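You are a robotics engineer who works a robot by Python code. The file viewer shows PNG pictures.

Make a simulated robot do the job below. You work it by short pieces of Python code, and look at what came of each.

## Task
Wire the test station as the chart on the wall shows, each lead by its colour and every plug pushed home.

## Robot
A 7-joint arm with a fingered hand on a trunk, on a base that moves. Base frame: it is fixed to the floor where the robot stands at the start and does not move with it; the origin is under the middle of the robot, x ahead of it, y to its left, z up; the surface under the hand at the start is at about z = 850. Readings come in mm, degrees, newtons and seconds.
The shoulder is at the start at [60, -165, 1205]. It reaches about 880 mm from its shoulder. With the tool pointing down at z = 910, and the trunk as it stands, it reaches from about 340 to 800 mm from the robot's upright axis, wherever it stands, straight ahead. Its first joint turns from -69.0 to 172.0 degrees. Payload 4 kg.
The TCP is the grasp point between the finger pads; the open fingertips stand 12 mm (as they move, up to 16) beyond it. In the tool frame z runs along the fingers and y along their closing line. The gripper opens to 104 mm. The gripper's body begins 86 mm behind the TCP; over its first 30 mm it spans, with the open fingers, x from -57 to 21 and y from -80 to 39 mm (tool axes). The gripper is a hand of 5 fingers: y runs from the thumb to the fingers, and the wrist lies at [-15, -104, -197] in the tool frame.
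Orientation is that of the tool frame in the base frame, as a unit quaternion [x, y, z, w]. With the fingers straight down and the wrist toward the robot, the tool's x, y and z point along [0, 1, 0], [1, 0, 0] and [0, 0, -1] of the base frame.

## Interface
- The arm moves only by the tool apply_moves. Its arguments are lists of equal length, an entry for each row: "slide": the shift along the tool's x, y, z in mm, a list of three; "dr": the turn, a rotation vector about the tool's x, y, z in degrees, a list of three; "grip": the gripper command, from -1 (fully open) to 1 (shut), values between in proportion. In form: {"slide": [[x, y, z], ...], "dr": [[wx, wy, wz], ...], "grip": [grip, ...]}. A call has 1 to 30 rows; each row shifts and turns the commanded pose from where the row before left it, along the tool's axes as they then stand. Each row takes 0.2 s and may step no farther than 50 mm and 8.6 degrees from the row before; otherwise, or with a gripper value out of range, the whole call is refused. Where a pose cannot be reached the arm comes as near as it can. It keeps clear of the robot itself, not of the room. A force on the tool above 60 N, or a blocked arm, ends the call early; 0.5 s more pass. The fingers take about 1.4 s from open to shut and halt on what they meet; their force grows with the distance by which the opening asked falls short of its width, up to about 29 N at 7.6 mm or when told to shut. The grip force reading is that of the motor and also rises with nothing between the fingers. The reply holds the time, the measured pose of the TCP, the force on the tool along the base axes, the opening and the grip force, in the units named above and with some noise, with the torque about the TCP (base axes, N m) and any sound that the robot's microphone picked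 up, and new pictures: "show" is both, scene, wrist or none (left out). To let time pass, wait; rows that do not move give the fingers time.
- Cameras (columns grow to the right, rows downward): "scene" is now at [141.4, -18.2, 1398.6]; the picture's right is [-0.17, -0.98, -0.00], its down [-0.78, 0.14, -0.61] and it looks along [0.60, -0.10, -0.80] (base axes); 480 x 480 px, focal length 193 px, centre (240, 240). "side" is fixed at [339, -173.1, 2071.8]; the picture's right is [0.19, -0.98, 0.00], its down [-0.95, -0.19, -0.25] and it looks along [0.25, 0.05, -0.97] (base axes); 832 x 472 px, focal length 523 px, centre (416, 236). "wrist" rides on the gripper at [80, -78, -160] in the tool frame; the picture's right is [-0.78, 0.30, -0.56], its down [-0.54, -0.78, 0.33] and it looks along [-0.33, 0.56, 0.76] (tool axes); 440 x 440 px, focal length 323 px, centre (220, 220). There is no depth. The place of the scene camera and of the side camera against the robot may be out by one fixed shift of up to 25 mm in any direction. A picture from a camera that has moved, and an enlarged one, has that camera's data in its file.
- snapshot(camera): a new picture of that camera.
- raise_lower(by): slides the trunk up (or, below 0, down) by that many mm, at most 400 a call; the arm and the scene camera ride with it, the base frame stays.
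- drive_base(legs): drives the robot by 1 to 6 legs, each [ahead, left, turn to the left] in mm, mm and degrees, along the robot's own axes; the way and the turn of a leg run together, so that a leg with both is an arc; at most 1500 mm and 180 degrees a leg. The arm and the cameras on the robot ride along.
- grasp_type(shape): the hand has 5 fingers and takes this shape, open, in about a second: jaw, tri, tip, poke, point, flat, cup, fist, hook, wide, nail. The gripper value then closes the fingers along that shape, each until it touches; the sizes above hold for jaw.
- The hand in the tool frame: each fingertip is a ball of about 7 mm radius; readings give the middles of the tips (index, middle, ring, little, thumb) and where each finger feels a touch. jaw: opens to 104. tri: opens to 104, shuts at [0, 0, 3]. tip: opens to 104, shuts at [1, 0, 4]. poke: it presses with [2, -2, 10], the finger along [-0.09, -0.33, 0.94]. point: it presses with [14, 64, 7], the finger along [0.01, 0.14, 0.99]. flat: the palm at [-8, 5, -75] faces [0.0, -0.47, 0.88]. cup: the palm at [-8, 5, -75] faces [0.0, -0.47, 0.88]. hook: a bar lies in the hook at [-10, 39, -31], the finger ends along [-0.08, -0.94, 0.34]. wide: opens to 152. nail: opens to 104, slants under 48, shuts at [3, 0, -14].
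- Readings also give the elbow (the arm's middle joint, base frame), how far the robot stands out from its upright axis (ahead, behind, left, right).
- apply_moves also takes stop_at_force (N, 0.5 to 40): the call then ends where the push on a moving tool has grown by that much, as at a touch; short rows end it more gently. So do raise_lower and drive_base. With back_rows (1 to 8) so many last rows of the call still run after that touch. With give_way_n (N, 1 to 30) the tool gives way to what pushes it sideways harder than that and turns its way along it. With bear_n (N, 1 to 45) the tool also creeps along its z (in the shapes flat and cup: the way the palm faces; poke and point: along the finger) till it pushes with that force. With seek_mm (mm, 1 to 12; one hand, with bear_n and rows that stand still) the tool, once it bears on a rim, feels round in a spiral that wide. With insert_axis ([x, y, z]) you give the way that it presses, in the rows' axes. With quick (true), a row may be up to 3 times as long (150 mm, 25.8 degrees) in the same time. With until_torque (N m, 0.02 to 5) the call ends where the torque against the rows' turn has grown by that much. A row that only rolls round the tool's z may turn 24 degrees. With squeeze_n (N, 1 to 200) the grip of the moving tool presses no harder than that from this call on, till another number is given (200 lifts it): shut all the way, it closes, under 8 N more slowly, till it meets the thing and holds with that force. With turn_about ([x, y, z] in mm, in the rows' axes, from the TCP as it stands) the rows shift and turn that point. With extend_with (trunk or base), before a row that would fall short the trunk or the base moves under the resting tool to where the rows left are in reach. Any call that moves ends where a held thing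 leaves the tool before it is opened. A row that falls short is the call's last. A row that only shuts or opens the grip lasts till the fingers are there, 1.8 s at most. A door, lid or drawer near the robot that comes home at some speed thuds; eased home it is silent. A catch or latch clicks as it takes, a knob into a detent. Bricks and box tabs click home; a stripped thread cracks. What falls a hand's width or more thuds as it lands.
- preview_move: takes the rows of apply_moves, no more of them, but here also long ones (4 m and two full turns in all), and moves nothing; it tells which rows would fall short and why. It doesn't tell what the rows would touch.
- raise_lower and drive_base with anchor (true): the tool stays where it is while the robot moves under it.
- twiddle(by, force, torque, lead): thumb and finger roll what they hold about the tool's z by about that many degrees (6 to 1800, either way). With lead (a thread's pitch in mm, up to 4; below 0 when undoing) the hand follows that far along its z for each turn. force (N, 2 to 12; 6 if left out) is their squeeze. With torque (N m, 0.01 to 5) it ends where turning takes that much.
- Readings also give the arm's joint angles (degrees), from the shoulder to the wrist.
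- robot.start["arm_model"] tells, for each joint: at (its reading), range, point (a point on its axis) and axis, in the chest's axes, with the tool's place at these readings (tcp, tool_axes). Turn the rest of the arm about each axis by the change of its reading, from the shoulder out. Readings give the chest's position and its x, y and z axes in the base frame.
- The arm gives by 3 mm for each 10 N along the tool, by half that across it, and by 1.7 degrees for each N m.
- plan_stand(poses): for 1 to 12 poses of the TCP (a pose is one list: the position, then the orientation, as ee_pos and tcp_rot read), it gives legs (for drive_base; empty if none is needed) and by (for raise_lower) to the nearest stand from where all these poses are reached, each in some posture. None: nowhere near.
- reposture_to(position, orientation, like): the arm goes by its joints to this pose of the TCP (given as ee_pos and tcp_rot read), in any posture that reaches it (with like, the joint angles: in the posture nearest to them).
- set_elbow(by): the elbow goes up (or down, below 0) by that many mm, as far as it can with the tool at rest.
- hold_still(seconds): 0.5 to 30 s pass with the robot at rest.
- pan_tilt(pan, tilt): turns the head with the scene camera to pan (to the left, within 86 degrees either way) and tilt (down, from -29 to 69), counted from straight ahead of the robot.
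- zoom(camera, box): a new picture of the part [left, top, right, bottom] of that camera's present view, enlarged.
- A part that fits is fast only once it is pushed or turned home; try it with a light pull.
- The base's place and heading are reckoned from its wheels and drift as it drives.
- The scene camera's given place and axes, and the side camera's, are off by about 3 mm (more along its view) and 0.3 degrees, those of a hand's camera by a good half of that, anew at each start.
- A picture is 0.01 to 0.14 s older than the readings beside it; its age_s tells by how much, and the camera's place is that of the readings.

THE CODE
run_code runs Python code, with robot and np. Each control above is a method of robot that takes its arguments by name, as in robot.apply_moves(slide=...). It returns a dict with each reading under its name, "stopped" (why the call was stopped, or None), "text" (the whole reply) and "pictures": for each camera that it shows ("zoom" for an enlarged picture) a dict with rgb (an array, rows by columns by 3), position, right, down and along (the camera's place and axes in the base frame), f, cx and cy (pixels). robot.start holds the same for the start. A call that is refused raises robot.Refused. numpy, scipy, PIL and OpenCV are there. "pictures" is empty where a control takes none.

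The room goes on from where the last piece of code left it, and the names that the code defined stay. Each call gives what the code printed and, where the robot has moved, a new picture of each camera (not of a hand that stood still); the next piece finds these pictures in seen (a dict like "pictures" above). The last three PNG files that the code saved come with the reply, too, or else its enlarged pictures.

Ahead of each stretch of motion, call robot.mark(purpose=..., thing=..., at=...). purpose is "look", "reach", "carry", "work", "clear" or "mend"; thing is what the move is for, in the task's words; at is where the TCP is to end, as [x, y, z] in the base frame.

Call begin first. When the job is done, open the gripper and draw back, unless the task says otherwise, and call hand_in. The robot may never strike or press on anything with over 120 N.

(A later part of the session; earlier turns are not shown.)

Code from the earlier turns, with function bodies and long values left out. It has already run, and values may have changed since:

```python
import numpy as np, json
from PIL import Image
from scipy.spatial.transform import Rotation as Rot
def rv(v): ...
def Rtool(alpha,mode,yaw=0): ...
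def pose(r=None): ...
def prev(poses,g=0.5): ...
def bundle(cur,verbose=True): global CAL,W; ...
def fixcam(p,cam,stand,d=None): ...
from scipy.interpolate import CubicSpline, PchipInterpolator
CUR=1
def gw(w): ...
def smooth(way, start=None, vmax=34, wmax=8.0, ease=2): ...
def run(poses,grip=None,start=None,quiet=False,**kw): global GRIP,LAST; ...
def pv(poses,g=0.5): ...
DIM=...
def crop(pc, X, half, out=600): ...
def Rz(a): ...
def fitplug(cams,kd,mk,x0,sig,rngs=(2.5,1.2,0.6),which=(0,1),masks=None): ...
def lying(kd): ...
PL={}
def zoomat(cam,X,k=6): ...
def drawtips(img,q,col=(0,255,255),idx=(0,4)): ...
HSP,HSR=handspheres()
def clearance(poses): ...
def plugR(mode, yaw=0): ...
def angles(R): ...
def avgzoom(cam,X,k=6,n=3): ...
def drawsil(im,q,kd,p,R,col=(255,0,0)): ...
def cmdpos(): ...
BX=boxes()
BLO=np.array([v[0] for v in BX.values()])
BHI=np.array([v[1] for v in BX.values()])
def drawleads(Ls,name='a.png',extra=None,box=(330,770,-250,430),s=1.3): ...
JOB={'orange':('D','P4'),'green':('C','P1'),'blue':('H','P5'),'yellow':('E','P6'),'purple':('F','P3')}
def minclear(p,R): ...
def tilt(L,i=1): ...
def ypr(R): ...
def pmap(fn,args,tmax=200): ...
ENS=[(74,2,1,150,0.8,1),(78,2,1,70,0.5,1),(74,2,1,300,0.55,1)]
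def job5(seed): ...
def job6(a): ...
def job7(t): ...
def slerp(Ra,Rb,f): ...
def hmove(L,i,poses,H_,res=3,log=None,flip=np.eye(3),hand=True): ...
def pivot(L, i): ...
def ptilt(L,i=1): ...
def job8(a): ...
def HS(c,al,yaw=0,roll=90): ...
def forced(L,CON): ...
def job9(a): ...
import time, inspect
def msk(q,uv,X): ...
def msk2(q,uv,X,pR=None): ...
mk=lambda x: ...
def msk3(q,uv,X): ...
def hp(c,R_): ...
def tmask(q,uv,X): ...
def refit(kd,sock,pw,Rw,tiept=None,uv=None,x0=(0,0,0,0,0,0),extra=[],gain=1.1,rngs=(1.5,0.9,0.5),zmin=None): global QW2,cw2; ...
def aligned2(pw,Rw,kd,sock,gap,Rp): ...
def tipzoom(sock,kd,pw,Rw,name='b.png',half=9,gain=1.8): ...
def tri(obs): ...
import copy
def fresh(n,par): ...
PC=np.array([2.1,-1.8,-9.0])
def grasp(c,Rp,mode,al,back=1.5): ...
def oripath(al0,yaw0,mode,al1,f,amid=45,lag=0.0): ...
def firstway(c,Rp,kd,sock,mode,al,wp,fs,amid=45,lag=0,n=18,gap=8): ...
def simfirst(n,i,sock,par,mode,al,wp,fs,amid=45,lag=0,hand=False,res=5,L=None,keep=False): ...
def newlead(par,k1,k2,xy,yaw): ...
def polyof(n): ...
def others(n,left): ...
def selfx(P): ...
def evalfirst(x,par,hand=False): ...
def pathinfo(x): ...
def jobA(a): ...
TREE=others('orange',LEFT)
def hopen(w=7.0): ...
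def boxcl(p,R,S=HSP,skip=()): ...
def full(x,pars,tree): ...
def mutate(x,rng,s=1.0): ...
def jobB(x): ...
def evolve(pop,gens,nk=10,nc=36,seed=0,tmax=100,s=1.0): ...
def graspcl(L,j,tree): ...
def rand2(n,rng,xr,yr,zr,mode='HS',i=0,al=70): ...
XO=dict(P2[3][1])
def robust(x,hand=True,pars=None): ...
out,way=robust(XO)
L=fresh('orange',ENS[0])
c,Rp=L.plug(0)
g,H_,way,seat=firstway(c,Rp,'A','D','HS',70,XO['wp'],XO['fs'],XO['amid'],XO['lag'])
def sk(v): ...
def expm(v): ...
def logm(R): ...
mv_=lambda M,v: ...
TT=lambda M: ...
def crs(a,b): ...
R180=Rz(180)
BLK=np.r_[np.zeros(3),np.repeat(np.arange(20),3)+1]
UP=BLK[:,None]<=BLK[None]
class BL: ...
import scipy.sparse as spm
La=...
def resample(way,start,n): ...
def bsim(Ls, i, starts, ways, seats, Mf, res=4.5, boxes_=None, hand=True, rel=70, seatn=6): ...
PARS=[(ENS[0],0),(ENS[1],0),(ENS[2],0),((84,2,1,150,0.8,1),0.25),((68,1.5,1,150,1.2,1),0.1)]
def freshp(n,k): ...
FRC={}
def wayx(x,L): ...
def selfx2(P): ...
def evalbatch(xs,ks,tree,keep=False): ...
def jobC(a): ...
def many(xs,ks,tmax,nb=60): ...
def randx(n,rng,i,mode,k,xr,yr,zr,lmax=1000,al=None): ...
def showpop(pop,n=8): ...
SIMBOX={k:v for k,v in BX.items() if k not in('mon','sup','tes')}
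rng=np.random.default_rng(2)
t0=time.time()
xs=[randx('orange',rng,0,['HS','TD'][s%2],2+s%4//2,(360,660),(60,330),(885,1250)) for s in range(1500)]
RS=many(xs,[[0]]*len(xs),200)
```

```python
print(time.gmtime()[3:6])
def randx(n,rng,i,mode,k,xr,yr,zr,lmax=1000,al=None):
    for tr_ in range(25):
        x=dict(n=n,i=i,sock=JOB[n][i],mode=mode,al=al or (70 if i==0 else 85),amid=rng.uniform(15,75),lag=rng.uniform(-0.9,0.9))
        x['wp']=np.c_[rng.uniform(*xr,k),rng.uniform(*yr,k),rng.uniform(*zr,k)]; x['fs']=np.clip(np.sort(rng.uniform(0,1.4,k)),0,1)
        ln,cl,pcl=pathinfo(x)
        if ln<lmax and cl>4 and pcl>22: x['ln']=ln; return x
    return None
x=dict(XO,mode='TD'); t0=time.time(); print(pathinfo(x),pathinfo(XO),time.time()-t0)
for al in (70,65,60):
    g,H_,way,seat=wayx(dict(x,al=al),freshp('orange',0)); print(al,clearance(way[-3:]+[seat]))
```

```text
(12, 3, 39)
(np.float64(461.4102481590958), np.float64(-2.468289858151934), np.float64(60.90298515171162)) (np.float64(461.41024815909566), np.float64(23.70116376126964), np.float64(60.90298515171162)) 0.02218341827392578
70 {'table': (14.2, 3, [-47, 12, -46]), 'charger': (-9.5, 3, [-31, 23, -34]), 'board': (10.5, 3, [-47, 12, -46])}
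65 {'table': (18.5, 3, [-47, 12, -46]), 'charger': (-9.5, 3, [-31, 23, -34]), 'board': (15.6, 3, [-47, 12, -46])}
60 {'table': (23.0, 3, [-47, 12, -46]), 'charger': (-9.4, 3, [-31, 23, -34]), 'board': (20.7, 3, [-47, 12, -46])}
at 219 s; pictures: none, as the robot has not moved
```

```python
def gen(f,n,tmax):
    t0=time.time(); o=[]
    for s in range(n):
        if time.time()-t0>tmax: break
        x=f(s)
        if x is not None: o.append(x)
    return o
rng=np.random.default_rng(2); t0=time.time()
xs=gen(lambda s:randx('orange',rng,0,'HS',2+s%2,(360,660),(60,330),(885,1250)),1200,25); print(len(xs),time.time()-t0)
RS=many(xs,[[0]]*len(xs),120); print(len(RS),time.time()-t0); showpop(RS,25)
```

```text
1200 24.730226516723633
1200 133.26392078399658
3.1 0 HS ln 808 [[456, 139, 979], [407, 96, 1223]] [0.63 1.  ] 71 0.8
       [473, 145, 854] [-166, -1, 180] hov 1 piv 0 My 19 hit 0 sx 35 Uz 901 Mx 0.1 t 23 ('TD', 70, 0, 75, 29, 33)
3.2 0 HS ln 868 [[431, 253, 1097], [407, 244, 1179], [495, 63, 962]] [0.68 0.78 1.  ] 37 -0.9
       [486, 193, 854] [101, 1, 175] hov 12 piv 0 My 20 hit 0 sx 37 Uz 867 Mx 1.0 t 179 ('TD', 85, 0, 72, 30, 70)
3.3 0 HS ln 574 [[649, 85, 989], [576, 297, 940], [625, 221, 935]] [1. 1. 1.] 64 0.4
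       [551, 77, 854] [-101, 0, 180] hov 0 piv 0 My 13 hit 0 sx 38 Uz 908 Mx 0.2 t 58 ('TD', 85, 0, 9, 30, 5)
3.6 0 HS ln 993 [[650, 187, 1173], [407, 71, 1223]] [0.73 0.87] 15 0.2
       [453, 156, 854] [-169, 0, 180] hov 0 piv 0 My 12 hit 0 sx 34 Uz 899 Mx 0.0 t 182 ('TD', 85, 0, 99, 30, 42)
3.6 0 HS ln 956 [[544, 222, 1017], [383, 250, 1140], [364, 168, 1239]] [0.68 1.   1.  ] 41 0.1
       [433, 214, 854] [173, 0, 179] hov 0 piv 0 My 21 hit 0 sx 29 Uz 900 Mx 0.4 t 116 ('HS', 85, 0, 99, 16, 18)
3.8 0 HS ln 864 [[495, 145, 887], [379, 101, 1227]] [0.75 1.  ] 61 -0.5
       [451, 151, 854] [-166, 0, -180] hov 0 piv 0 My 19 hit 2 sx 33 Uz 898 Mx 0.1 t 92 ('TD', 85, 0, 99, 30, 37)
3.9 0 HS ln 927 [[424, 291, 1169], [415, 172, 1245]] [1. 1.] 36 -0.4
       [470, 222, 854] [171, -1, 179] hov 7 piv 0 My 18 hit 0 sx 33 Uz 903 Mx 0.3 t 92 ('HS', 85, -10, 83, 13, 13)
4.0 0 HS ln 949 [[453, 323, 1152], [413, 61, 1000]] [1. 1.] 42 0.7
       [496, 213, 854] [97, 1, 175] hov 37 piv 0 My 17 hit 0 sx 32 Uz 867 Mx 1.0 t 216 ('TD', 85, 0, 60, 30, 54)
4.2 0 HS ln 841 [[432, 197, 1030], [390, 61, 1198]] [0.64 1.  ] 20 0.3
       [486, 125, 854] [-154, -1, 179] hov 22 piv 0 My 9 hit 0 sx 35 Uz 903 Mx 0.3 t 133 ('TD', 70, 10, 84, 28, 22)
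4.4 0 HS ln 916 [[645, 81, 1158], [451, 66, 1250]] [0.23 0.98] 20 0.3
       [490, 140, 854] [-163, -3, 179] hov 5 piv 0 My 19 hit 1 sx 35 Uz 904 Mx 0.5 t 122 ('TD', 70, 0, 71, 29, 31)
4.6 0 HS ln 932 [[525, 311, 1203], [420, 248, 1234]] [0.53 0.57] 25 0.4
       [474, 211, 854] [-179, 1, 9] hov 48 piv 0 My 17 hit 0 sx 43 Uz 871 Mx 0.8 t 109 ('HS', 85, 0, 81, 16, 21)
4.7 0 HS ln 839 [[555, 214, 957], [447, 67, 1234]] [1. 1.] 50 -0.6
       [487, 133, 854] [-157, -1, 179] hov 43 piv 0 My 10 hit 0 sx 34 Uz 904 Mx 0.4 t 207 ('TD', 70, 10, 85, 28, 30)
5.1 0 HS ln 880 [[561, 208, 1219], [554, 298, 1215], [493, 184, 1135]] [0.32 0.77 0.93] 26 0.2
       [523, 247, 854] [129, 1, 178] hov 85 piv 0 My 24 hit 1 sx 40 Uz 867 Mx 1.1 t 149 ('HS', 70, -10, 33, 6, 8)
5.1 0 HS ln 791 [[488, 306, 1001], [407, 135, 1121]] [0.34 0.6 ] 63 0.4
       [545, 84, 854] [-120, 0, 2] hov 1 piv -10 My 26 hit 0 sx 43 Uz 919 Mx 1.1 t 0 ('TD', 70, 10, 14, 28, 7)
5.2 0 HS ln 533 [[466, 245, 967], [603, 204, 1066]] [0.59 0.66] 50 -0.6
       [549, 78, 854] [-111, 0, 178] hov 89 piv 0 My 13 hit 0 sx 39 Uz 912 Mx 0.8 t 0 ('TD', 70, 10, 10, 28, 6)
5.3 0 HS ln 909 [[587, 278, 1144], [596, 273, 1202], [449, 90, 1056]] [0.41 0.91 0.92] 33 0.0
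       [558, 242, 854] [72, 1, 173] hov 83 piv 0 My 21 hit 0 sx 37 Uz 869 Mx 1.0 t 161 ('HS', 70, -10, 13, 6, 11)
5.3 0 HS ln 812 [[470, 75, 1195], [433, 187, 1166]] [0.93 1.  ] 64 -0.3
       [557, 82, 854] [-95, 0, -180] hov 0 piv 0 My 26 hit 2 sx 22 Uz 924 Mx 0.0 t 0 ('TD', 85, 0, 2, 30, 14)
5.3 0 HS ln 932 [[530, 248, 1039], [398, 150, 1213], [457, 88, 1234]] [0.35 0.93 1.  ] 34 0.3
       [489, 158, 855] [-170, -8, 178] hov 22 piv 0 My 17 hit 0 sx 35 Uz 905 Mx 0.6 t 135 ('TD', 85, 0, 99, 29, 47)
5.6 0 HS ln 792 [[457, 73, 1190], [449, 80, 1246]] [0.73 1.  ] 28 0.0
       [491, 151, 855] [-166, -8, 178] hov 15 piv 0 My 16 hit 3 sx 34 Uz 905 Mx 0.6 t 109 ('TD', 85, 0, 99, 29, 41)
5.7 0 HS ln 822 [[361, 297, 1149], [412, 255, 1050]] [0.73 1.  ] 16 -0.2
       [454, 210, 854] [-168, 2, 7] hov 18 piv 0 My 17 hit 0 sx 40 Uz 929 Mx 1.3 t 192 ('HS', 85, 0, 99, 17, 22)
5.7 0 HS ln 403 [[574, 184, 990], [651, 68, 1037]] [0.05 0.88] 34 0.8
       [541, 75, 854] [-120, -1, 179] hov 83 piv 0 My 18 hit 0 sx 40 Uz 905 Mx 0.2 t 0 ('TD', 70, 10, 18, 28, -2)
5.9 0 HS ln 965 [[369, 89, 1060], [411, 235, 1248]] [0.29 0.89] 40 -0.0
       [472, 278, 854] [155, -1, 179] hov 53 piv 0 My 25 hit 0 sx 28 Uz 906 Mx 0.5 t 91 ('HS', 85, 0, 81, 15, 3)
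6.0 0 HS ln 903 [[457, 92, 1014], [409, 240, 1249]] [0.4  0.82] 16 -0.3
       [454, 283, 854] [155, 0, 179] hov 60 piv 0 My 10 hit 0 sx 23 Uz 903 Mx 0.5 t 157 ('HS', 85, -10, 99, 14, 3)
6.0 0 HS ln 607 [[423, 223, 1047], [640, 131, 1052]] [0.58 0.87] 37 0.4
       [547, 77, 854] [-119, -1, 179] hov 87 piv 0 My 15 hit 0 sx 39 Uz 905 Mx 0.4 t 0 ('TD', 70, 10, 12, 28, 0)
6.0 0 HS ln 616 [[443, 240, 990], [517, 110, 1088]] [0.3 0.9] 50 0.8
       [549, 78, 854] [-112, 0, 178] hov 89 piv 0 My 17 hit 0 sx 40 Uz 911 Mx 0.9 t 74 ('TD', 70, 10, 10, 28, 6)
at 219 s; pictures: none, as the robot has not moved
```

```python
t0=time.time(); top=[r[1] for r in RS[:36]]
POP=many(top,[range(5)]*len(top),60); print(time.time()-t0); showpop(POP,7)
o_,b=evalbatch([POP[0][1],POP[1][1],POP[2][1]],[[0,3],[0,3],[0,3]],TREE,keep=True); drawleads([b.get(j) for j in range(6)],'a.png')
```

```text
19.706564903259277
7.0 0 HS ln 864 [[495, 145, 887], [379, 101, 1227]] [0.75 1.  ] 61 -0.5
       [451, 150, 854] [-166, 0, -180] hov 0 piv 0 My 19 hit 2 sx 33 Uz 899 Mx 0.1 t 106 ('TD', 85, 0, 99, 30, 37)
       [445, 162, 854] [-171, 0, 179] hov 28 piv 0 My 13 hit 0 sx 34 Uz 901 Mx 0.4 t 151 ('TD', 85, 0, 99, 30, 47)
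       [475, 134, 854] [-158, -1, 180] hov 5 piv 0 My 26 hit 0 sx 31 Uz 901 Mx 0.1 t 60 ('TD', 70, 10, 96, 28, 29)
       [472, 145, 855] [-177, -6, 170] hov 4 piv -32 My 47 hit 0 sx 27 Uz 917 Mx 1.0 t 59 ('TD', 70, 0, 69, 29, 31)
       [477, 130, 854] [-160, 0, -180] hov 0 piv 0 My 23 hit 4 sx 31 Uz 900 Mx 0.3 t 86 ('TD', 70, 10, 91, 28, 24)
8.3 0 HS ln 403 [[574, 184, 990], [651, 68, 1037]] [0.05 0.88] 34 0.8
       [540, 75, 854] [-120, -1, 180] hov 78 piv 0 My 18 hit 0 sx 40 Uz 904 Mx 0.3 t 2 ('TD', 70, 10, 19, 28, -3)
       [557, 62, 855] [-117, -7, 178] hov 65 piv 0 My 19 hit 0 sx 42 Uz 906 Mx 0.5 t 8 ('TD', 70, -10, 7, 26, -6)
       [544, 73, 854] [-116, -1, 180] hov 85 piv 0 My 18 hit 0 sx 40 Uz 905 Mx 0.2 t 0 ('TD', 70, 10, 15, 28, -1)
       [546, 73, 858] [-126, -10, 147] hov 76 piv 0 My 21 hit 0 sx 43 Uz 920 Mx 0.5 t 0 ('TD', 70, 0, 17, 29, -9)
       [549, 64, 854] [-95, 1, -179] hov 0 piv 0 My 16 hit 0 sx 37 Uz 900 Mx 0.6 t 41 ('TD', 70, 0, 10, 30, -4)
8.5 0 HS ln 956 [[544, 222, 1017], [383, 250, 1140], [364, 168, 1239]] [0.68 1.   1.  ] 41 0.1
       [433, 215, 854] [173, 0, 179] hov 3 piv 0 My 22 hit 0 sx 29 Uz 900 Mx 0.4 t 106 ('HS', 85, 0, 99, 16, 18)
       [447, 211, 854] [173, -1, 178] hov 37 piv 0 My 12 hit 0 sx 32 Uz 903 Mx 0.5 t 120 ('HS', 85, 0, 99, 15, 22)
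       [462, 177, 854] [174, -1, 179] hov 1 piv -53 My 41 hit 0 sx 22 Uz 910 Mx 1.0 t 0 ('TD', 85, 0, 98, 30, 49)
       [470, 200, 855] [166, -1, -168] hov 1 piv -57 My 43 hit 0 sx 26 Uz 899 Mx 0.9 t 0 ('TD', 85, -10, 83, 26, 31)
       [445, 175, 854] [180, 1, -180] hov 0 piv 0 My 26 hit 0 sx 31 Uz 898 Mx 0.3 t 32 ('TD', 85, 0, 99, 30, 51)
8.6 0 HS ln 808 [[456, 139, 979], [407, 96, 1223]] [0.63 1.  ] 71 0.8
       [479, 142, 854] [-162, -1, 179] hov 14 piv 0 My 19 hit 0 sx 33 Uz 902 Mx 0.3 t 15 ('TD', 70, 0, 75, 29, 32)
       [462, 156, 854] [-168, -2, 178] hov 31 piv 0 My 18 hit 0 sx 37 Uz 904 Mx 0.5 t 83 ('TD', 85, 0, 99, 30, 42)
       [504, 128, 854] [-148, -1, 179] hov 83 piv 0 My 25 hit 0 sx 31 Uz 906 Mx 0.5 t 0 ('TD', 70, 10, 64, 28, 29)
       [478, 156, 857] [-166, -5, 138] hov 77 piv 0 My 26 hit 0 sx 38 Uz 923 Mx 0.3 t 0 None
       [498, 129, 854] [-144, -1, 180] hov 23 piv 0 My 20 hit 0 sx 30 Uz 904 Mx 0.1 t 10 ('TD', 70, 10, 67, 28, 33)
10.9 0 HS ln 993 [[650, 187, 1173], [407, 71, 1223]] [0.73 0.87] 15 0.2
       [456, 157, 854] [-168, 0, 180] hov 2 piv 0 My 25 hit 0 sx 34 Uz 901 Mx 0.2 t 175 ('TD', 85, 0, 99, 30, 44)
       [448, 151, 854] [-168, 0, 179] hov 20 piv 0 My 20 hit 0 sx 34 Uz 900 Mx 0.3 t 144 ('TD', 85, 0, 99, 30, 36)
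       [479, 151, 853] [-158, -1, 179] hov 87 piv 0 My 20 hit 0 sx 32 Uz 906 Mx 0.7 t 153 ('TD', 85, 0, 99, 30, 42)
       [445, 153, 857] [-163, 3, 90] hov 88 piv 0 My 23 hit 0 sx 42 Uz 894 Mx 0.1 t 212 None
       [476, 155, 854] [-174, 2, 179] hov 85 piv 3 My 30 hit 0 sx 36 Uz 898 Mx 0.5 t 297 ('TD', 85, 0, 99, 30, 42)
11.4 0 HS ln 909 [[587, 278, 1144], [596, 273, 1202], [449, 90, 1056]] [0.41 0.91 0.92] 33 0.0
       [557, 239, 854] [71, 1, 173] hov 82 piv 0 My 21 hit 0 sx 37 Uz 869 Mx 1.0 t 151 ('HS', 70, -10, 14, 6, 13)
       [561, 309, 857] [96, 4, 106] hov 85 piv 0 My 23 hit 2 sx 40 Uz 889 Mx 0.0 t 153 None
       [560, 216, 854] [40, 1, 177] hov 84 piv 0 My 21 hit 0 sx 35 Uz 870 Mx 1.4 t 144 ('TD', 70, -10, 26, 26, 24)
       [557, 280, 857] [82, 3, 131] hov 80 piv 0 My 25 hit 0 sx 40 Uz 883 Mx 0.3 t 139 None
       [557, 228, 855] [36, 1, 160] hov 85 piv 0 My 19 hit 0 sx 35 Uz 870 Mx 0.4 t 155 ('TD', 70, 0, 24, 29, 14)
11.4 0 HS ln 880 [[561, 208, 1219], [554, 298, 1215], [493, 184, 1135]] [0.32 0.77 0.93] 26 0.2
       [524, 247, 854] [126, 1, 179] hov 85 piv 0 My 24 hit 1 sx 40 Uz 865 Mx 0.8 t 147 ('HS', 70, -10, 35, 6, 10)
       [526, 321, 858] [119, 5, 73] hov 71 piv 0 My 26 hit 3 sx 43 Uz 888 Mx 0.4 t 137 None
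       [541, 228, 854] [51, 1, 177] hov 5 piv 0 My 25 hit 0 sx 38 Uz 870 Mx 1.5 t 146 ('TD', 70, 0, 31, 29, 21)
       [559, 274, 860] [150, -23, 35] hov 7 piv -7 My 27 hit 1 sx 42 Uz 998 Mx 0.9 t 0 ('HS', 85, 0, -3, -5, -4)
       [539, 233, 854] [40, 1, 174] hov 3 piv 0 My 22 hit 0 sx 38 Uz 868 Mx 0.8 t 157 ('TD', 70, 10, 34, 28, 16)
at 219 s; pictures: a.png
```

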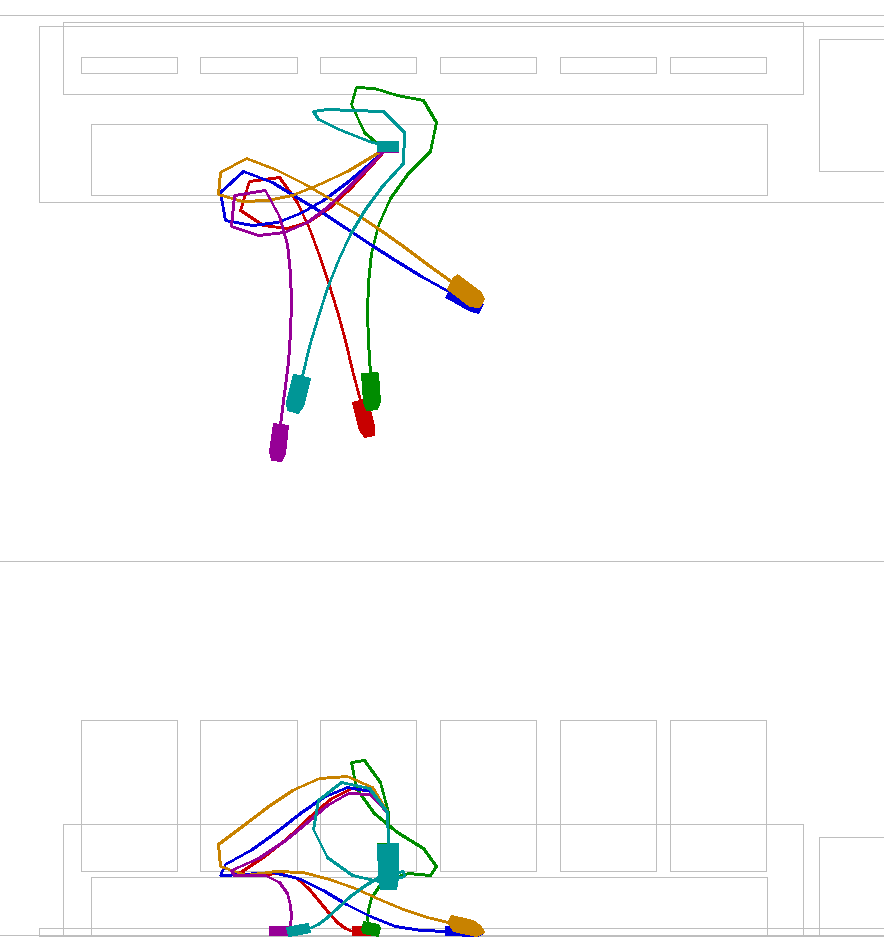

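```python
def mutate(x,rng,s=1.0,lmax=1000,zmax=1260):
    for k in range(12):
        y=dict(x); y['wp']=x['wp']+rng.normal(0,28*s,x['wp'].shape); y['fs']=np.clip(np.sort(x['fs']+rng.normal(0,0.1*s,len(x['fs']))),0,1); y['amid']=float(np.clip(x['amid']+rng.normal(0,8*s),10,80)); y['lag']=float(np.clip(x['lag']+rng.normal(0,0.2*s),-0.9,0.9))
        y['wp'][:,2]=np.minimum(y['wp'][:,2],zmax); y['wp'][:,0]=np.maximum(y['wp'][:,0],XMIN)
        ln,cl,pcl=pathinfo(y)
        if ln<lmax and cl>4 and pcl>22: y['ln']=ln; return y
    return None
XMIN=370
def evolve(pop,gens,nk=8,nc=48,seed=0,tmax=200,s=1.0,ks=range(5)):
    rng=np.random.default_rng(seed); t0=time.time(); pop=list(pop)
    for g_ in range(gens):
        pop.sort(key=lambda r:r[0]); par=pop[:nk]; kids=gen(lambda k:mutate(par[int(rng.integers(len(par)))][1],rng,s),nc,8)
        pop+=many(kids,[ks]*len(kids),60)
        if time.time()-t0>tmax: break
    pop.sort(key=lambda r:r[0]); return pop
t0=time.time(); POP=evolve(POP,10,nk=6,tmax=230,s=1.2); print(time.time()-t0); showpop(POP,5)
```

```text
246.51603770256042
4.4 0 HS ln 937 [[616, 206, 1082], [441, 22, 1240]] [0.68 0.73] 38 -0.0
       [482, 110, 854] [-155, -1, 180] hov 1 piv 0 My 19 hit 0 sx 41 Uz 900 Mx 0.0 t 22 ('TD', 70, 10, 89, 28, 7)
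       [469, 111, 854] [-153, -1, 180] hov 3 piv 0 My 17 hit 0 sx 39 Uz 901 Mx 0.0 t 26 ('TD', 70, 10, 99, 28, 8)
       [503, 107, 854] [-147, -2, 179] hov 51 piv 0 My 24 hit 0 sx 41 Uz 904 Mx 0.4 t 8 ('TD', 70, 10, 64, 28, 10)
       [472, 119, 854] [-155, -3, 177] hov 45 piv 0 My 21 hit 0 sx 39 Uz 904 Mx 0.9 t 24 ('TD', 70, 10, 99, 28, 15)
       [495, 106, 854] [-142, 0, -180] hov 0 piv 0 My 18 hit 0 sx 37 Uz 899 Mx 0.2 t 21 ('TD', 70, 10, 70, 28, 11)
4.4 0 HS ln 954 [[632, 137, 1122], [422, 48, 1260]] [0.74 0.76] 39 0.2
       [459, 134, 854] [-162, 0, -180] hov 0 piv 0 My 18 hit 0 sx 38 Uz 899 Mx 0.2 t 26 ('TD', 70, 10, 99, 28, 26)
       [466, 135, 854] [-162, -2, 179] hov 4 piv 0 My 17 hit 0 sx 39 Uz 902 Mx 0.3 t 26 ('TD', 70, 10, 96, 28, 28)
       [462, 132, 854] [-160, 0, -180] hov 0 piv 0 My 22 hit 0 sx 35 Uz 899 Mx 0.0 t 25 ('TD', 70, 10, 99, 28, 25)
       [468, 144, 854] [-164, -3, 175] hov 50 piv 0 My 21 hit 0 sx 39 Uz 905 Mx 1.0 t 22 ('TD', 70, 0, 78, 29, 32)
       [458, 128, 854] [-162, 1, -180] hov 0 piv 0 My 17 hit 0 sx 34 Uz 899 Mx 0.2 t 103 ('TD', 70, 10, 99, 28, 20)
4.7 0 HS ln 986 [[615, 159, 1214], [432, 34, 1252]] [0.69 0.73] 34 0.1
       [464, 128, 854] [-160, 0, -180] hov 0 piv 0 My 16 hit 1 sx 38 Uz 899 Mx 0.1 t 24 ('TD', 70, 10, 99, 28, 21)
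       [466, 124, 854] [-157, -1, 179] hov 10 piv 0 My 17 hit 0 sx 38 Uz 902 Mx 0.2 t 24 ('TD', 70, 10, 99, 28, 18)
       [470, 130, 854] [-159, 0, 180] hov 40 piv 0 My 19 hit 0 sx 36 Uz 901 Mx 0.2 t 39 ('TD', 70, 10, 98, 28, 24)
       [467, 133, 854] [-161, -2, 175] hov 54 piv 0 My 19 hit 0 sx 38 Uz 905 Mx 1.0 t 23 ('TD', 70, 10, 97, 28, 26)
       [467, 125, 854] [-162, 0, -180] hov 0 piv 0 My 15 hit 0 sx 36 Uz 899 Mx 0.1 t 139 ('TD', 70, 10, 94, 28, 18)
4.8 0 HS ln 939 [[608, 181, 1108], [442, 27, 1260]] [0.62 0.67] 31 -0.2
       [467, 118, 854] [-156, 0, -180] hov 0 piv 0 My 15 hit 0 sx 38 Uz 899 Mx 0.1 t 130 ('TD', 70, 10, 99, 28, 13)
       [475, 118, 854] [-155, -2, 179] hov 7 piv 0 My 14 hit 0 sx 40 Uz 902 Mx 0.3 t 49 ('TD', 70, 10, 95, 28, 14)
       [470, 113, 853] [-153, 0, -180] hov 57 piv 0 My 19 hit 0 sx 32 Uz 896 Mx 0.4 t 142 ('TD', 70, 10, 99, 28, 10)
       [477, 127, 854] [-158, -3, 175] hov 52 piv 0 My 17 hit 0 sx 39 Uz 905 Mx 1.0 t 23 ('TD', 70, 10, 95, 28, 22)
       [467, 109, 854] [-156, 1, -179] hov 0 piv 0 My 14 hit 0 sx 31 Uz 899 Mx 0.4 t 181 ('TD', 70, 10, 99, 28, 5)
4.8 0 HS ln 990 [[596, 192, 1105], [401, 26, 1260]] [0.59 0.82] 47 -0.0
       [455, 115, 854] [-158, 0, -179] hov 0 piv 0 My 22 hit 0 sx 38 Uz 898 Mx 0.4 t 49 ('TD', 70, 10, 99, 28, 9)
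       [469, 119, 854] [-156, -2, 179] hov 3 piv 0 My 21 hit 0 sx 40 Uz 902 Mx 0.2 t 52 ('TD', 70, 10, 99, 28, 14)
       [460, 107, 854] [-157, 0, -179] hov 0 piv -4 My 27 hit 0 sx 37 Uz 898 Mx 0.6 t 15 ('TD', 70, 10, 99, 28, 2)
       [472, 127, 854] [-159, -3, 176] hov 47 piv 0 My 25 hit 0 sx 39 Uz 905 Mx 1.0 t 23 ('TD', 70, 10, 97, 28, 22)
       [445, 106, 854] [-156, 1, -180] hov 20 piv 0 My 20 hit 0 sx 37 Uz 864 Mx 0.1 t 156 ('TD', 70, 10, 99, 28, -1)
at 219 s; pictures: none, as the robot has not moved
```

```python
c,Rp=lying('A')(PL['orangeA'])
for k in range(4):
    X_=POP[k][1]; g,H_,way,seat=firstway(c,Rp,'A','D','HS',70,X_['wp'],X_['fs'],X_['amid'],X_['lag'])
    p,R=pose(); pre=[(p+[-45,0,8],R),(g[0]+[0,0,60],g[1]),g]; idx=np.linspace(0,len(way)-1,26).round().astype(int)
    print(len(way),prev(pre+[way[j] for j in idx]+[seat])['text'].split('fingertips')[0][:700])
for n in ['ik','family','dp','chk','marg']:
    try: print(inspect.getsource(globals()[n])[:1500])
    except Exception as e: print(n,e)
print(robot.start['arm_model'])
```

```text
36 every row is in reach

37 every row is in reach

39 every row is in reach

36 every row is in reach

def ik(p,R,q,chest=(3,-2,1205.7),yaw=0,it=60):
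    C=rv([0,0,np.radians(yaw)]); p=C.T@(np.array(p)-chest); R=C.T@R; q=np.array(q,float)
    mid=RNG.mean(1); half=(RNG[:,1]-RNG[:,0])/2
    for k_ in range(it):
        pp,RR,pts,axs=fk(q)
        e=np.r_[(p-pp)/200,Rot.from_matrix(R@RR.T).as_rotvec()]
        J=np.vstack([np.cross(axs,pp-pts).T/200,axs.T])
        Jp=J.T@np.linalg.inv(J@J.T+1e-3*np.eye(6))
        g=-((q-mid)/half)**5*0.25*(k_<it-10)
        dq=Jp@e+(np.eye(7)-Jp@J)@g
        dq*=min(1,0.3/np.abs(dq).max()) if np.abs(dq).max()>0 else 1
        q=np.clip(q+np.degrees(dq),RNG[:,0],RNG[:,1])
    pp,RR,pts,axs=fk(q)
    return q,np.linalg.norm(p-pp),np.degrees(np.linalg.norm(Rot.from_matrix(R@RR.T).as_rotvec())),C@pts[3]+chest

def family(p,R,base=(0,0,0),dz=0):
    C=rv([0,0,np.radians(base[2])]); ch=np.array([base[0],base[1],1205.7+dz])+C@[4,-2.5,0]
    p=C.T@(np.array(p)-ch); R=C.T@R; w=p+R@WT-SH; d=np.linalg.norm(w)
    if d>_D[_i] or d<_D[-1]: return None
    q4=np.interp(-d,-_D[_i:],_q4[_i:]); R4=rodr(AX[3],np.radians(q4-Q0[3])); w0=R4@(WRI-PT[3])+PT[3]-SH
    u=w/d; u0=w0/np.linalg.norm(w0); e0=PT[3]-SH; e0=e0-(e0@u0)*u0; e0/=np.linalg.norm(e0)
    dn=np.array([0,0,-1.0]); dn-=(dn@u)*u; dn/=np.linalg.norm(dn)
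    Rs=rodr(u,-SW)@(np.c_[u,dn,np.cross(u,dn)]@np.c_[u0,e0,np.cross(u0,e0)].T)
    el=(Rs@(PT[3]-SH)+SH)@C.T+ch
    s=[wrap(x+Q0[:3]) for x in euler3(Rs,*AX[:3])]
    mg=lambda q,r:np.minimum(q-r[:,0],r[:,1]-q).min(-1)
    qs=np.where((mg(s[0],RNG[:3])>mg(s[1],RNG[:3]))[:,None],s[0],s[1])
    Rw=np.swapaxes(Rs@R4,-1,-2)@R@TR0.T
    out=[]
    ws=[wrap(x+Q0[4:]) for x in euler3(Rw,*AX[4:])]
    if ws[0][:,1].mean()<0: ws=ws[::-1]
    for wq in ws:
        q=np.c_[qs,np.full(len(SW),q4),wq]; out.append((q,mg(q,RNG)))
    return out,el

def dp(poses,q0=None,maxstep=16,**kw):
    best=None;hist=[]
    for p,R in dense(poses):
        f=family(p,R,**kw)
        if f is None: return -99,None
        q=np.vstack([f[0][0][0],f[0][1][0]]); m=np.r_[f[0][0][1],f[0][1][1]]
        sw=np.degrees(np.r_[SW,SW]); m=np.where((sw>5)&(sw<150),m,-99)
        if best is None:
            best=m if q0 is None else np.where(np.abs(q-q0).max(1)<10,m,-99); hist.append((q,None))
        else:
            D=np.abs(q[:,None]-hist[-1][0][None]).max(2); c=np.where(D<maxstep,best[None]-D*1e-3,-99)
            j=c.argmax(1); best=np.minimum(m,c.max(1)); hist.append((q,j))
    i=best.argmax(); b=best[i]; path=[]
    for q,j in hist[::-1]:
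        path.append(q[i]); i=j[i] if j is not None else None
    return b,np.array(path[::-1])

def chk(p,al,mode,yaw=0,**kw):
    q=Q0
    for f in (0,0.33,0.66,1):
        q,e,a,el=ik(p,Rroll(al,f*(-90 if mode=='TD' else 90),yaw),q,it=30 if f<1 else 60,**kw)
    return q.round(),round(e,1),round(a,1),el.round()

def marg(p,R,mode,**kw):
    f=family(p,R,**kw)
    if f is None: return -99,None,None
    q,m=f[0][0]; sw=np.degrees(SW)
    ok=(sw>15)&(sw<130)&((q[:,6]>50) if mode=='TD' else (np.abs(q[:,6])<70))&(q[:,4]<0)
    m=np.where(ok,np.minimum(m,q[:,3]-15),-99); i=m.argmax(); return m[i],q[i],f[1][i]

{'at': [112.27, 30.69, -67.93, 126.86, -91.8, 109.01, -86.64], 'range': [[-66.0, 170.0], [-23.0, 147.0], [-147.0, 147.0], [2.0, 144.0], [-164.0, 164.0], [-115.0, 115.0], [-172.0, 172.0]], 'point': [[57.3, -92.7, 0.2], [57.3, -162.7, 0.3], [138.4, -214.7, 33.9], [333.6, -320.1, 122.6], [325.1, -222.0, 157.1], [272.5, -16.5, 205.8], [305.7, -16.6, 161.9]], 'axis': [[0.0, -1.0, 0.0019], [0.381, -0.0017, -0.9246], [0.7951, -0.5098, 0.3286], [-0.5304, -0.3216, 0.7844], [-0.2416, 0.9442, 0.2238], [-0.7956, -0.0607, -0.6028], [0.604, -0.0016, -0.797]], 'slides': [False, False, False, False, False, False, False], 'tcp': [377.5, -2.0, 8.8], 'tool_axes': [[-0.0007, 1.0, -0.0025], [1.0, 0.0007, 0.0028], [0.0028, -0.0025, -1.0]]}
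at 219 s; pictures: scene, wrist, side
```

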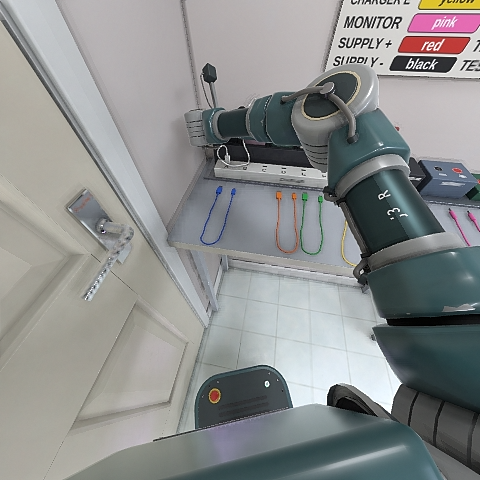

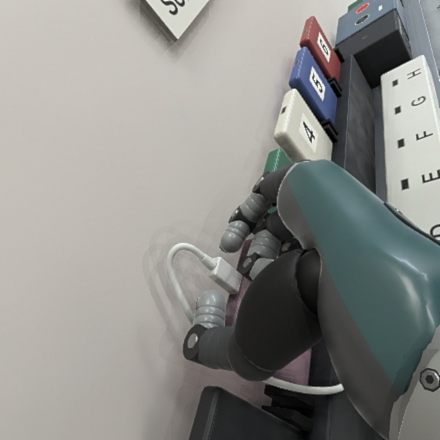

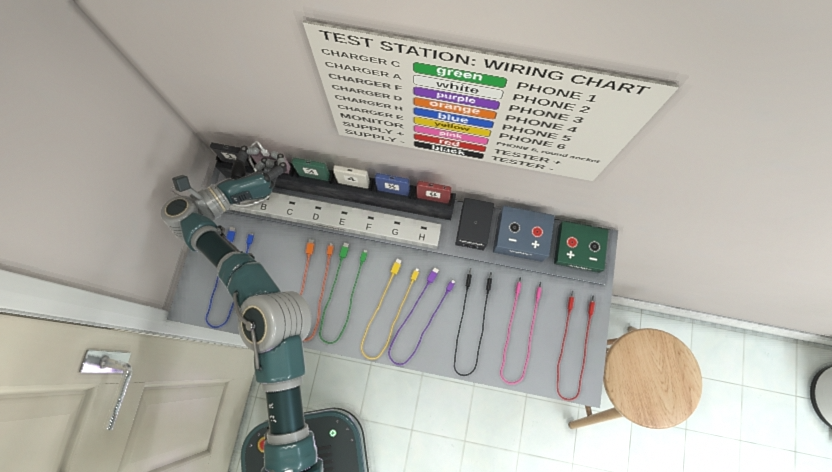

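```python
def secondway(c,Rp,kd,sock,x,gap=4,n=14):
    g,yaw=grasp(c,Rp,x['mode'],x['al'],back=x.get('back',3.0)); H_=(g[1].T@(c-g[0]),g[1].T@Rz(yaw)); d=DIM[kd]; R1=Rz(x.get('yaw1',0))@plugR('')@H_[1].T
    end=W[sock]+[0,0,gap+d['l']+d['L']/2]; pts=np.array([c,c+[0,0,18]]+list(x['wp'])+[end+[-6,0,8],end]); F=np.r_[0,0,x['fs'],1,1]
    t=np.r_[0,np.cumsum(np.maximum(np.linalg.norm(np.diff(pts,axis=0),axis=1),np.diff(F)*200))]
    u=np.linspace(0,t[-1],max(n,int(t[-1]/22)))[1:]; C=PchipInterpolator(t,pts)(u); f=PchipInterpolator(t,F)(u); r_=Rot.from_matrix(R1@g[1].T).as_rotvec()
    if x.get('long'): r_=r_*(1-2*np.pi/np.linalg.norm(r_))
    Rs=expm(np.radians(x['bul'])[None]*np.sin(np.pi*f)[:,None])@expm(r_[None]*f[:,None])@g[1]; way=[(ci-R_@H_[0],R_) for ci,R_ in zip(C,Rs)]
    return g,H_,way,(way[-1][0]-[0,0,gap+d['l']],way[-1][1])
def info2(x):
    L=L2[0]; c,Rp=L.plug(x['i']); g,H_,way,seat=secondway(c,Rp,L.k[x['i']],x['sock'],x); C=np.array([p+R@H_[0] for p,R in way]); Rs=Rot.from_matrix(np.array([g[1]]+[R for p,R in way]))
    ln=np.linalg.norm(np.diff(C,axis=0),axis=1).sum(); x['rot']=float(np.degrees((Rs[:-1].inv()*Rs[1:]).magnitude()).sum()); cl=min(minclear(p,R) for p,R in way[1:-2])
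    pcl=np.linalg.norm(np.maximum(0,np.maximum(BLO[None]-C[2:-3,None],C[2:-3,None]-BHI[None])),axis=2).min(); return ln,cl,pcl
def eval2(xs,keep=False):
    Ls=[];st=[];ws=[];se=[]; i=xs[0]['i']
    for x in xs:
        for L in L2: c,Rp=L.plug(i); g,H_,way,seat=secondway(c,Rp,L.k[i],x['sock'],x); Ls.append(L); st.append(g); ws.append(way); se.append(seat)
    b,o=bsim(Ls,i,st,ws,se,1e3,boxes_=SIMBOX,rel=25); out=[]; n=len(L2)
    for a,x in enumerate(xs):
        s_=slice(a*n,a*n+n); My=o['My'][s_]; hit=[];sx=[]
        for j in range(a*n,a*n+n):
            tr=o['tr'][j]; Q=np.concatenate([tr,(tr[:,1:]+tr[:,:-1])/2],1); low=Q[...,2]<860; dd=np.full(low.shape,99.); dd[low]=TREE.query(Q[low][:,:2])[0]; hit.append(int((dd<6).any(1).sum())); sx.append(int(selfx2(tr).min()))
        cost=(np.maximum(My,10).mean()+np.maximum(My,10).max())/2/3+np.mean(hit)*0.25+np.maximum(0,8-np.array(sx)).mean()*0.1+np.minimum(o['touch'][s_],60).mean()/100+x['ln']/400+x['rot']/200
        out.append((cost,x,['My %s hit %s sx %s touch %s rot %d bul %s'%(My.round().tolist(),hit,sx,o['touch'][s_].astype(int).tolist(),x['rot'],np.round(x['bul']).tolist())]))
    return (out,b,o) if keep else out
def ok2(x):
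    ln,cl,pcl=info2(x); x['ln']=ln; return x if ln<700 and cl>5 and pcl>20 else None
def rand2(n,rng,mode,xr,yr,zr,al=85,i=1):
    for k in range(15):
        x=ok2(dict(n=n,i=i,sock=JOB[n][i],mode=mode,al=al,wp=np.c_[rng.uniform(*xr,2),rng.uniform(*yr,2),np.sort(rng.uniform(*zr,2))],fs=np.sort(rng.uniform(0.05,1,2)),bul=rng.normal(0,30,3),amid=0,lag=0))
        if x: return x
def mut2(x,rng,s=1):
    for k in range(10):
        y=ok2(dict(x,wp=x['wp']+rng.normal(0,22*s,x['wp'].shape),fs=np.clip(np.sort(x['fs']+rng.normal(0,0.08*s,len(x['fs']))),0,1),bul=x['bul']+rng.normal(0,10*s,3)))
        if y: return y
def many2(xs,tmax):
    xs=sorted(xs,key=lambda x:x['ln']); m=max(1,60//len(L2)); return sorted(sum(pmap(eval2,[xs[a:a+m] for a in range(0,len(xs),m)],tmax),[]),key=lambda r:r[0])
def evolve2(pop,gens,tmax,nk=6,nc=48,seed=0,s=1):
    rng=np.random.default_rng(seed); t0=time.time(); pop=list(pop)
    for g_ in range(gens):
        pop.sort(key=lambda r:r[0]); par=pop[:nk]; pop+=many2(gen(lambda k:mut2(par[int(rng.integers(len(par)))][1],rng,s),nc,8),60)
        if time.time()-t0>tmax: break
    return sorted(pop,key=lambda r:r[0])
XO=POP[1][1]; o_,b=evalbatch([XO],[[0,1,3]],TREE,keep=True); L2=[b.get(j) for j in range(3)]
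rng=np.random.default_rng(3); t0=time.time()
xs=gen(lambda s:rand2('orange',rng,['TD','HS'][s%2],(430,680),(-40,260),(885,1080)),240,15); PP=many2(xs,70); print(len(PP),time.time()-t0)
showpop([r for r in PP if r[1]['mode']=='TD'],5); showpop([r for r in PP if r[1]['mode']=='HS'],5)
```

```text
240 56.073593854904175
6.9 1 TD ln 438 [[622, 128, 1018], [602, 159, 1056]] [0.57 0.58] 0 0
       My [11.0, 12.0, 14.0] hit [0, 0, 0] sx [5, 4, 6] touch [59, 65, 64] rot 118 bul [-19.0, -29.0, -21.0]
7.2 1 TD ln 434 [[508, 71, 931], [538, 160, 940]] [0.17 0.66] 0 0
       My [13.0, 14.0, 15.0] hit [0, 0, 0] sx [5, 4, 5] touch [44, 49, 47] rot 103 bul [-21.0, 8.0, -7.0]
7.4 1 TD ln 482 [[462, 49, 986], [652, 145, 1024]] [0.11 0.6 ] 0 0
       My [15.0, 14.0, 13.0] hit [0, 0, 0] sx [7, 8, 3] touch [31, 31, 43] rot 155 bul [-51.0, 15.0, -29.0]
7.5 1 TD ln 542 [[524, 22, 982], [582, 161, 1079]] [0.59 0.95] 0 0
       My [15.0, 13.0, 9.0] hit [0, 0, 0] sx [4, 10, 4] touch [89, 83, 78] rot 136 bul [-37.0, -9.0, -29.0]
8.0 1 TD ln 475 [[434, 103, 946], [638, 179, 988]] [0.2  0.88] 0 0
       My [16.0, 16.0, 17.0] hit [0, 0, 0] sx [3, 3, 2] touch [32, 19, 18] rot 104 bul [-23.0, -1.0, 2.0]
5.9 1 HS ln 383 [[460, 131, 904], [594, 172, 958]] [0.31 0.67] 0 0
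       My [11.0, 11.0, 12.0] hit [0, 0, 0] sx [7, 6, 4] touch [16, 14, 37] rot 126 bul [-29.0, -19.0, -24.0]
5.9 1 HS ln 540 [[447, 252, 892], [520, 87, 961]] [0.07 0.52] 0 0
       My [10.0, 9.0, 7.0] hit [0, 0, 0] sx [6, 3, 3] touch [0, 0, 0] rot 159 bul [-45.0, 38.0, -29.0]
6.8 1 HS ln 351 [[520, 78, 904], [622, 99, 950]] [0.35 0.88] 0 0
       My [12.0, 15.0, 17.0] hit [0, 0, 0] sx [7, 7, 7] touch [0, 0, 0] rot 111 bul [-12.0, 14.0, 28.0]
7.5 1 HS ln 599 [[444, 25, 1004], [540, 178, 1068]] [0.29 0.7 ] 0 0
       My [12.0, 13.0, 15.0] hit [0, 0, 0] sx [6, 5, 6] touch [31, 31, 8] rot 163 bul [-64.0, 0.0, 9.0]
8.6 1 HS ln 440 [[494, 196, 924], [483, 132, 973]] [0.6  0.62] 0 0
       My [16.0, 18.0, 18.0] hit [0, 0, 0] sx [4, 6, 6] touch [102, 103, 86] rot 142 bul [3.0, -24.0, -49.0]
at 219 s; pictures: none, as the robot has not moved
```

```python
def fitlying(key,kd=None,cams=('side','scene'),name='a.png',x0=None,rngs=(2.5,1.2,0.6)):
    kd=kd or key[-1]; x0=PL[key] if x0 is None else np.array(x0,float); X=np.r_[x0[:2],853]
    cs_=[fixcam(avgzoom(c,X,6 if c!='wrist' else 3.5,3),c,CUR) for c in cams]
    x,fr,Qs=fitplug(cs_,kd,lying(kd),x0,np.array([5,5,15.]),rngs=rngs); print(key,x,'was',x0,'fit',round(fr,2)); o=[]
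    for q in Qs: im=q['rgb'].copy(); drawsil(im,q,kd,*lying(kd)(x)); o.append(im)
    if name: Image.fromarray(np.hstack(o)).save(name)
    return x
PL['orangeA']=fitlying('orangeA')
```

```text
orangeA [565.67 136.5    3.96] was [565.85 136.45   4.37] fit 0.82
at 219 s; pictures: a.png
```

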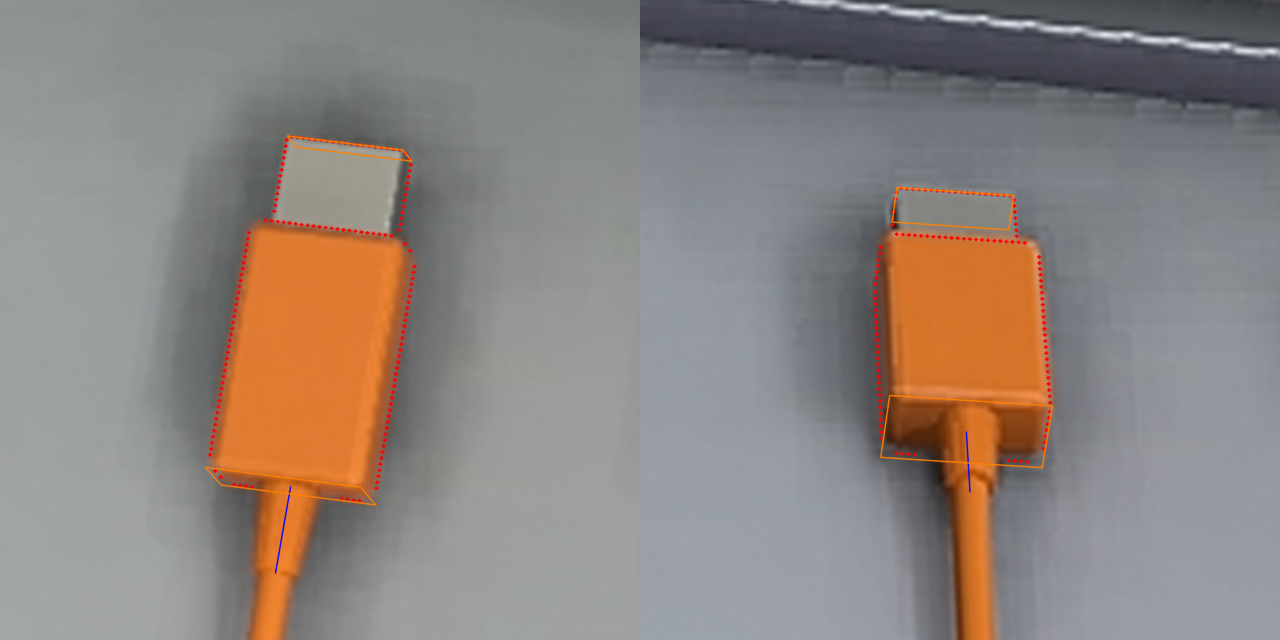

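```python
PINB=np.array([2.5,-1.2,-14.2])
def pickpose(xw,mode,al,back,h=8.0,dy=0):
    Rt=Rtool(al,mode,xw[2]+dy)@rv([np.radians(-1.8),0,0]); u=Rz(xw[2])[:,0]; return np.r_[xw[:2],850+h]-u*back-Rt@PINB,Rt
g=pickpose(PL['orangeA'],'HS',70,4.0); p,R=pose()
way=[(p+[-35,0,6],R),(np.array([620,195,985.]),slerp(R,g[1],0.45)),(g[0]+[0,2,50],slerp(R,g[1],0.92)),(g[0]+[0,0,20],g[1])]
P=smooth(way,start=(cmdpos(),R),vmax=30); print(len(P),clearance(P[3:]),pv(P))
robot.mark(purpose='reach',thing='orange lead, large plug',at=g[0].tolist())
r=run(P,start=(cmdpos(),R),grip=gw(26))
def pickview(xw,kd,name='a.png'):
    X=np.r_[xw[:2],860]; out=[]
    for cam in ('side','wrist'):
        c=fixcam(zoomat(cam,X,6 if cam!='wrist' else 2.5),cam,CUR); q=crop(c,X,40,700); im=q['rgb'].copy(); drawsil(im,q,kd,*lying(kd)(xw)); drawtips(im,q); out.append(im)
    Image.fromarray(np.hstack(out)).save(name)
pickview(PL['orangeA'],'A')
```

```text
13 {'table': (19.9, 9, [3, -14, -14])} every row is in reach
t 222.7 p [564.4, 135.8, 861.9] F [-0.1, 0.0, -0.1] T [0.04, 0.01, 0.01] w 27.0 ff 0.0 q [107, 29, -120, 91, -102, 102, -8] el [379, -44, 1151]
   > joints allow a turn about the tool's z of: [200.0, -140.0]
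   tips [1.7, 20.8, -14.0] [1.9, -21.4, -14.6]
   err [ 0.12  1.04 -1.94] [ 0.04 -0.11  0.09]
at 223 s; pictures: scene, wrist, side, a.png
```

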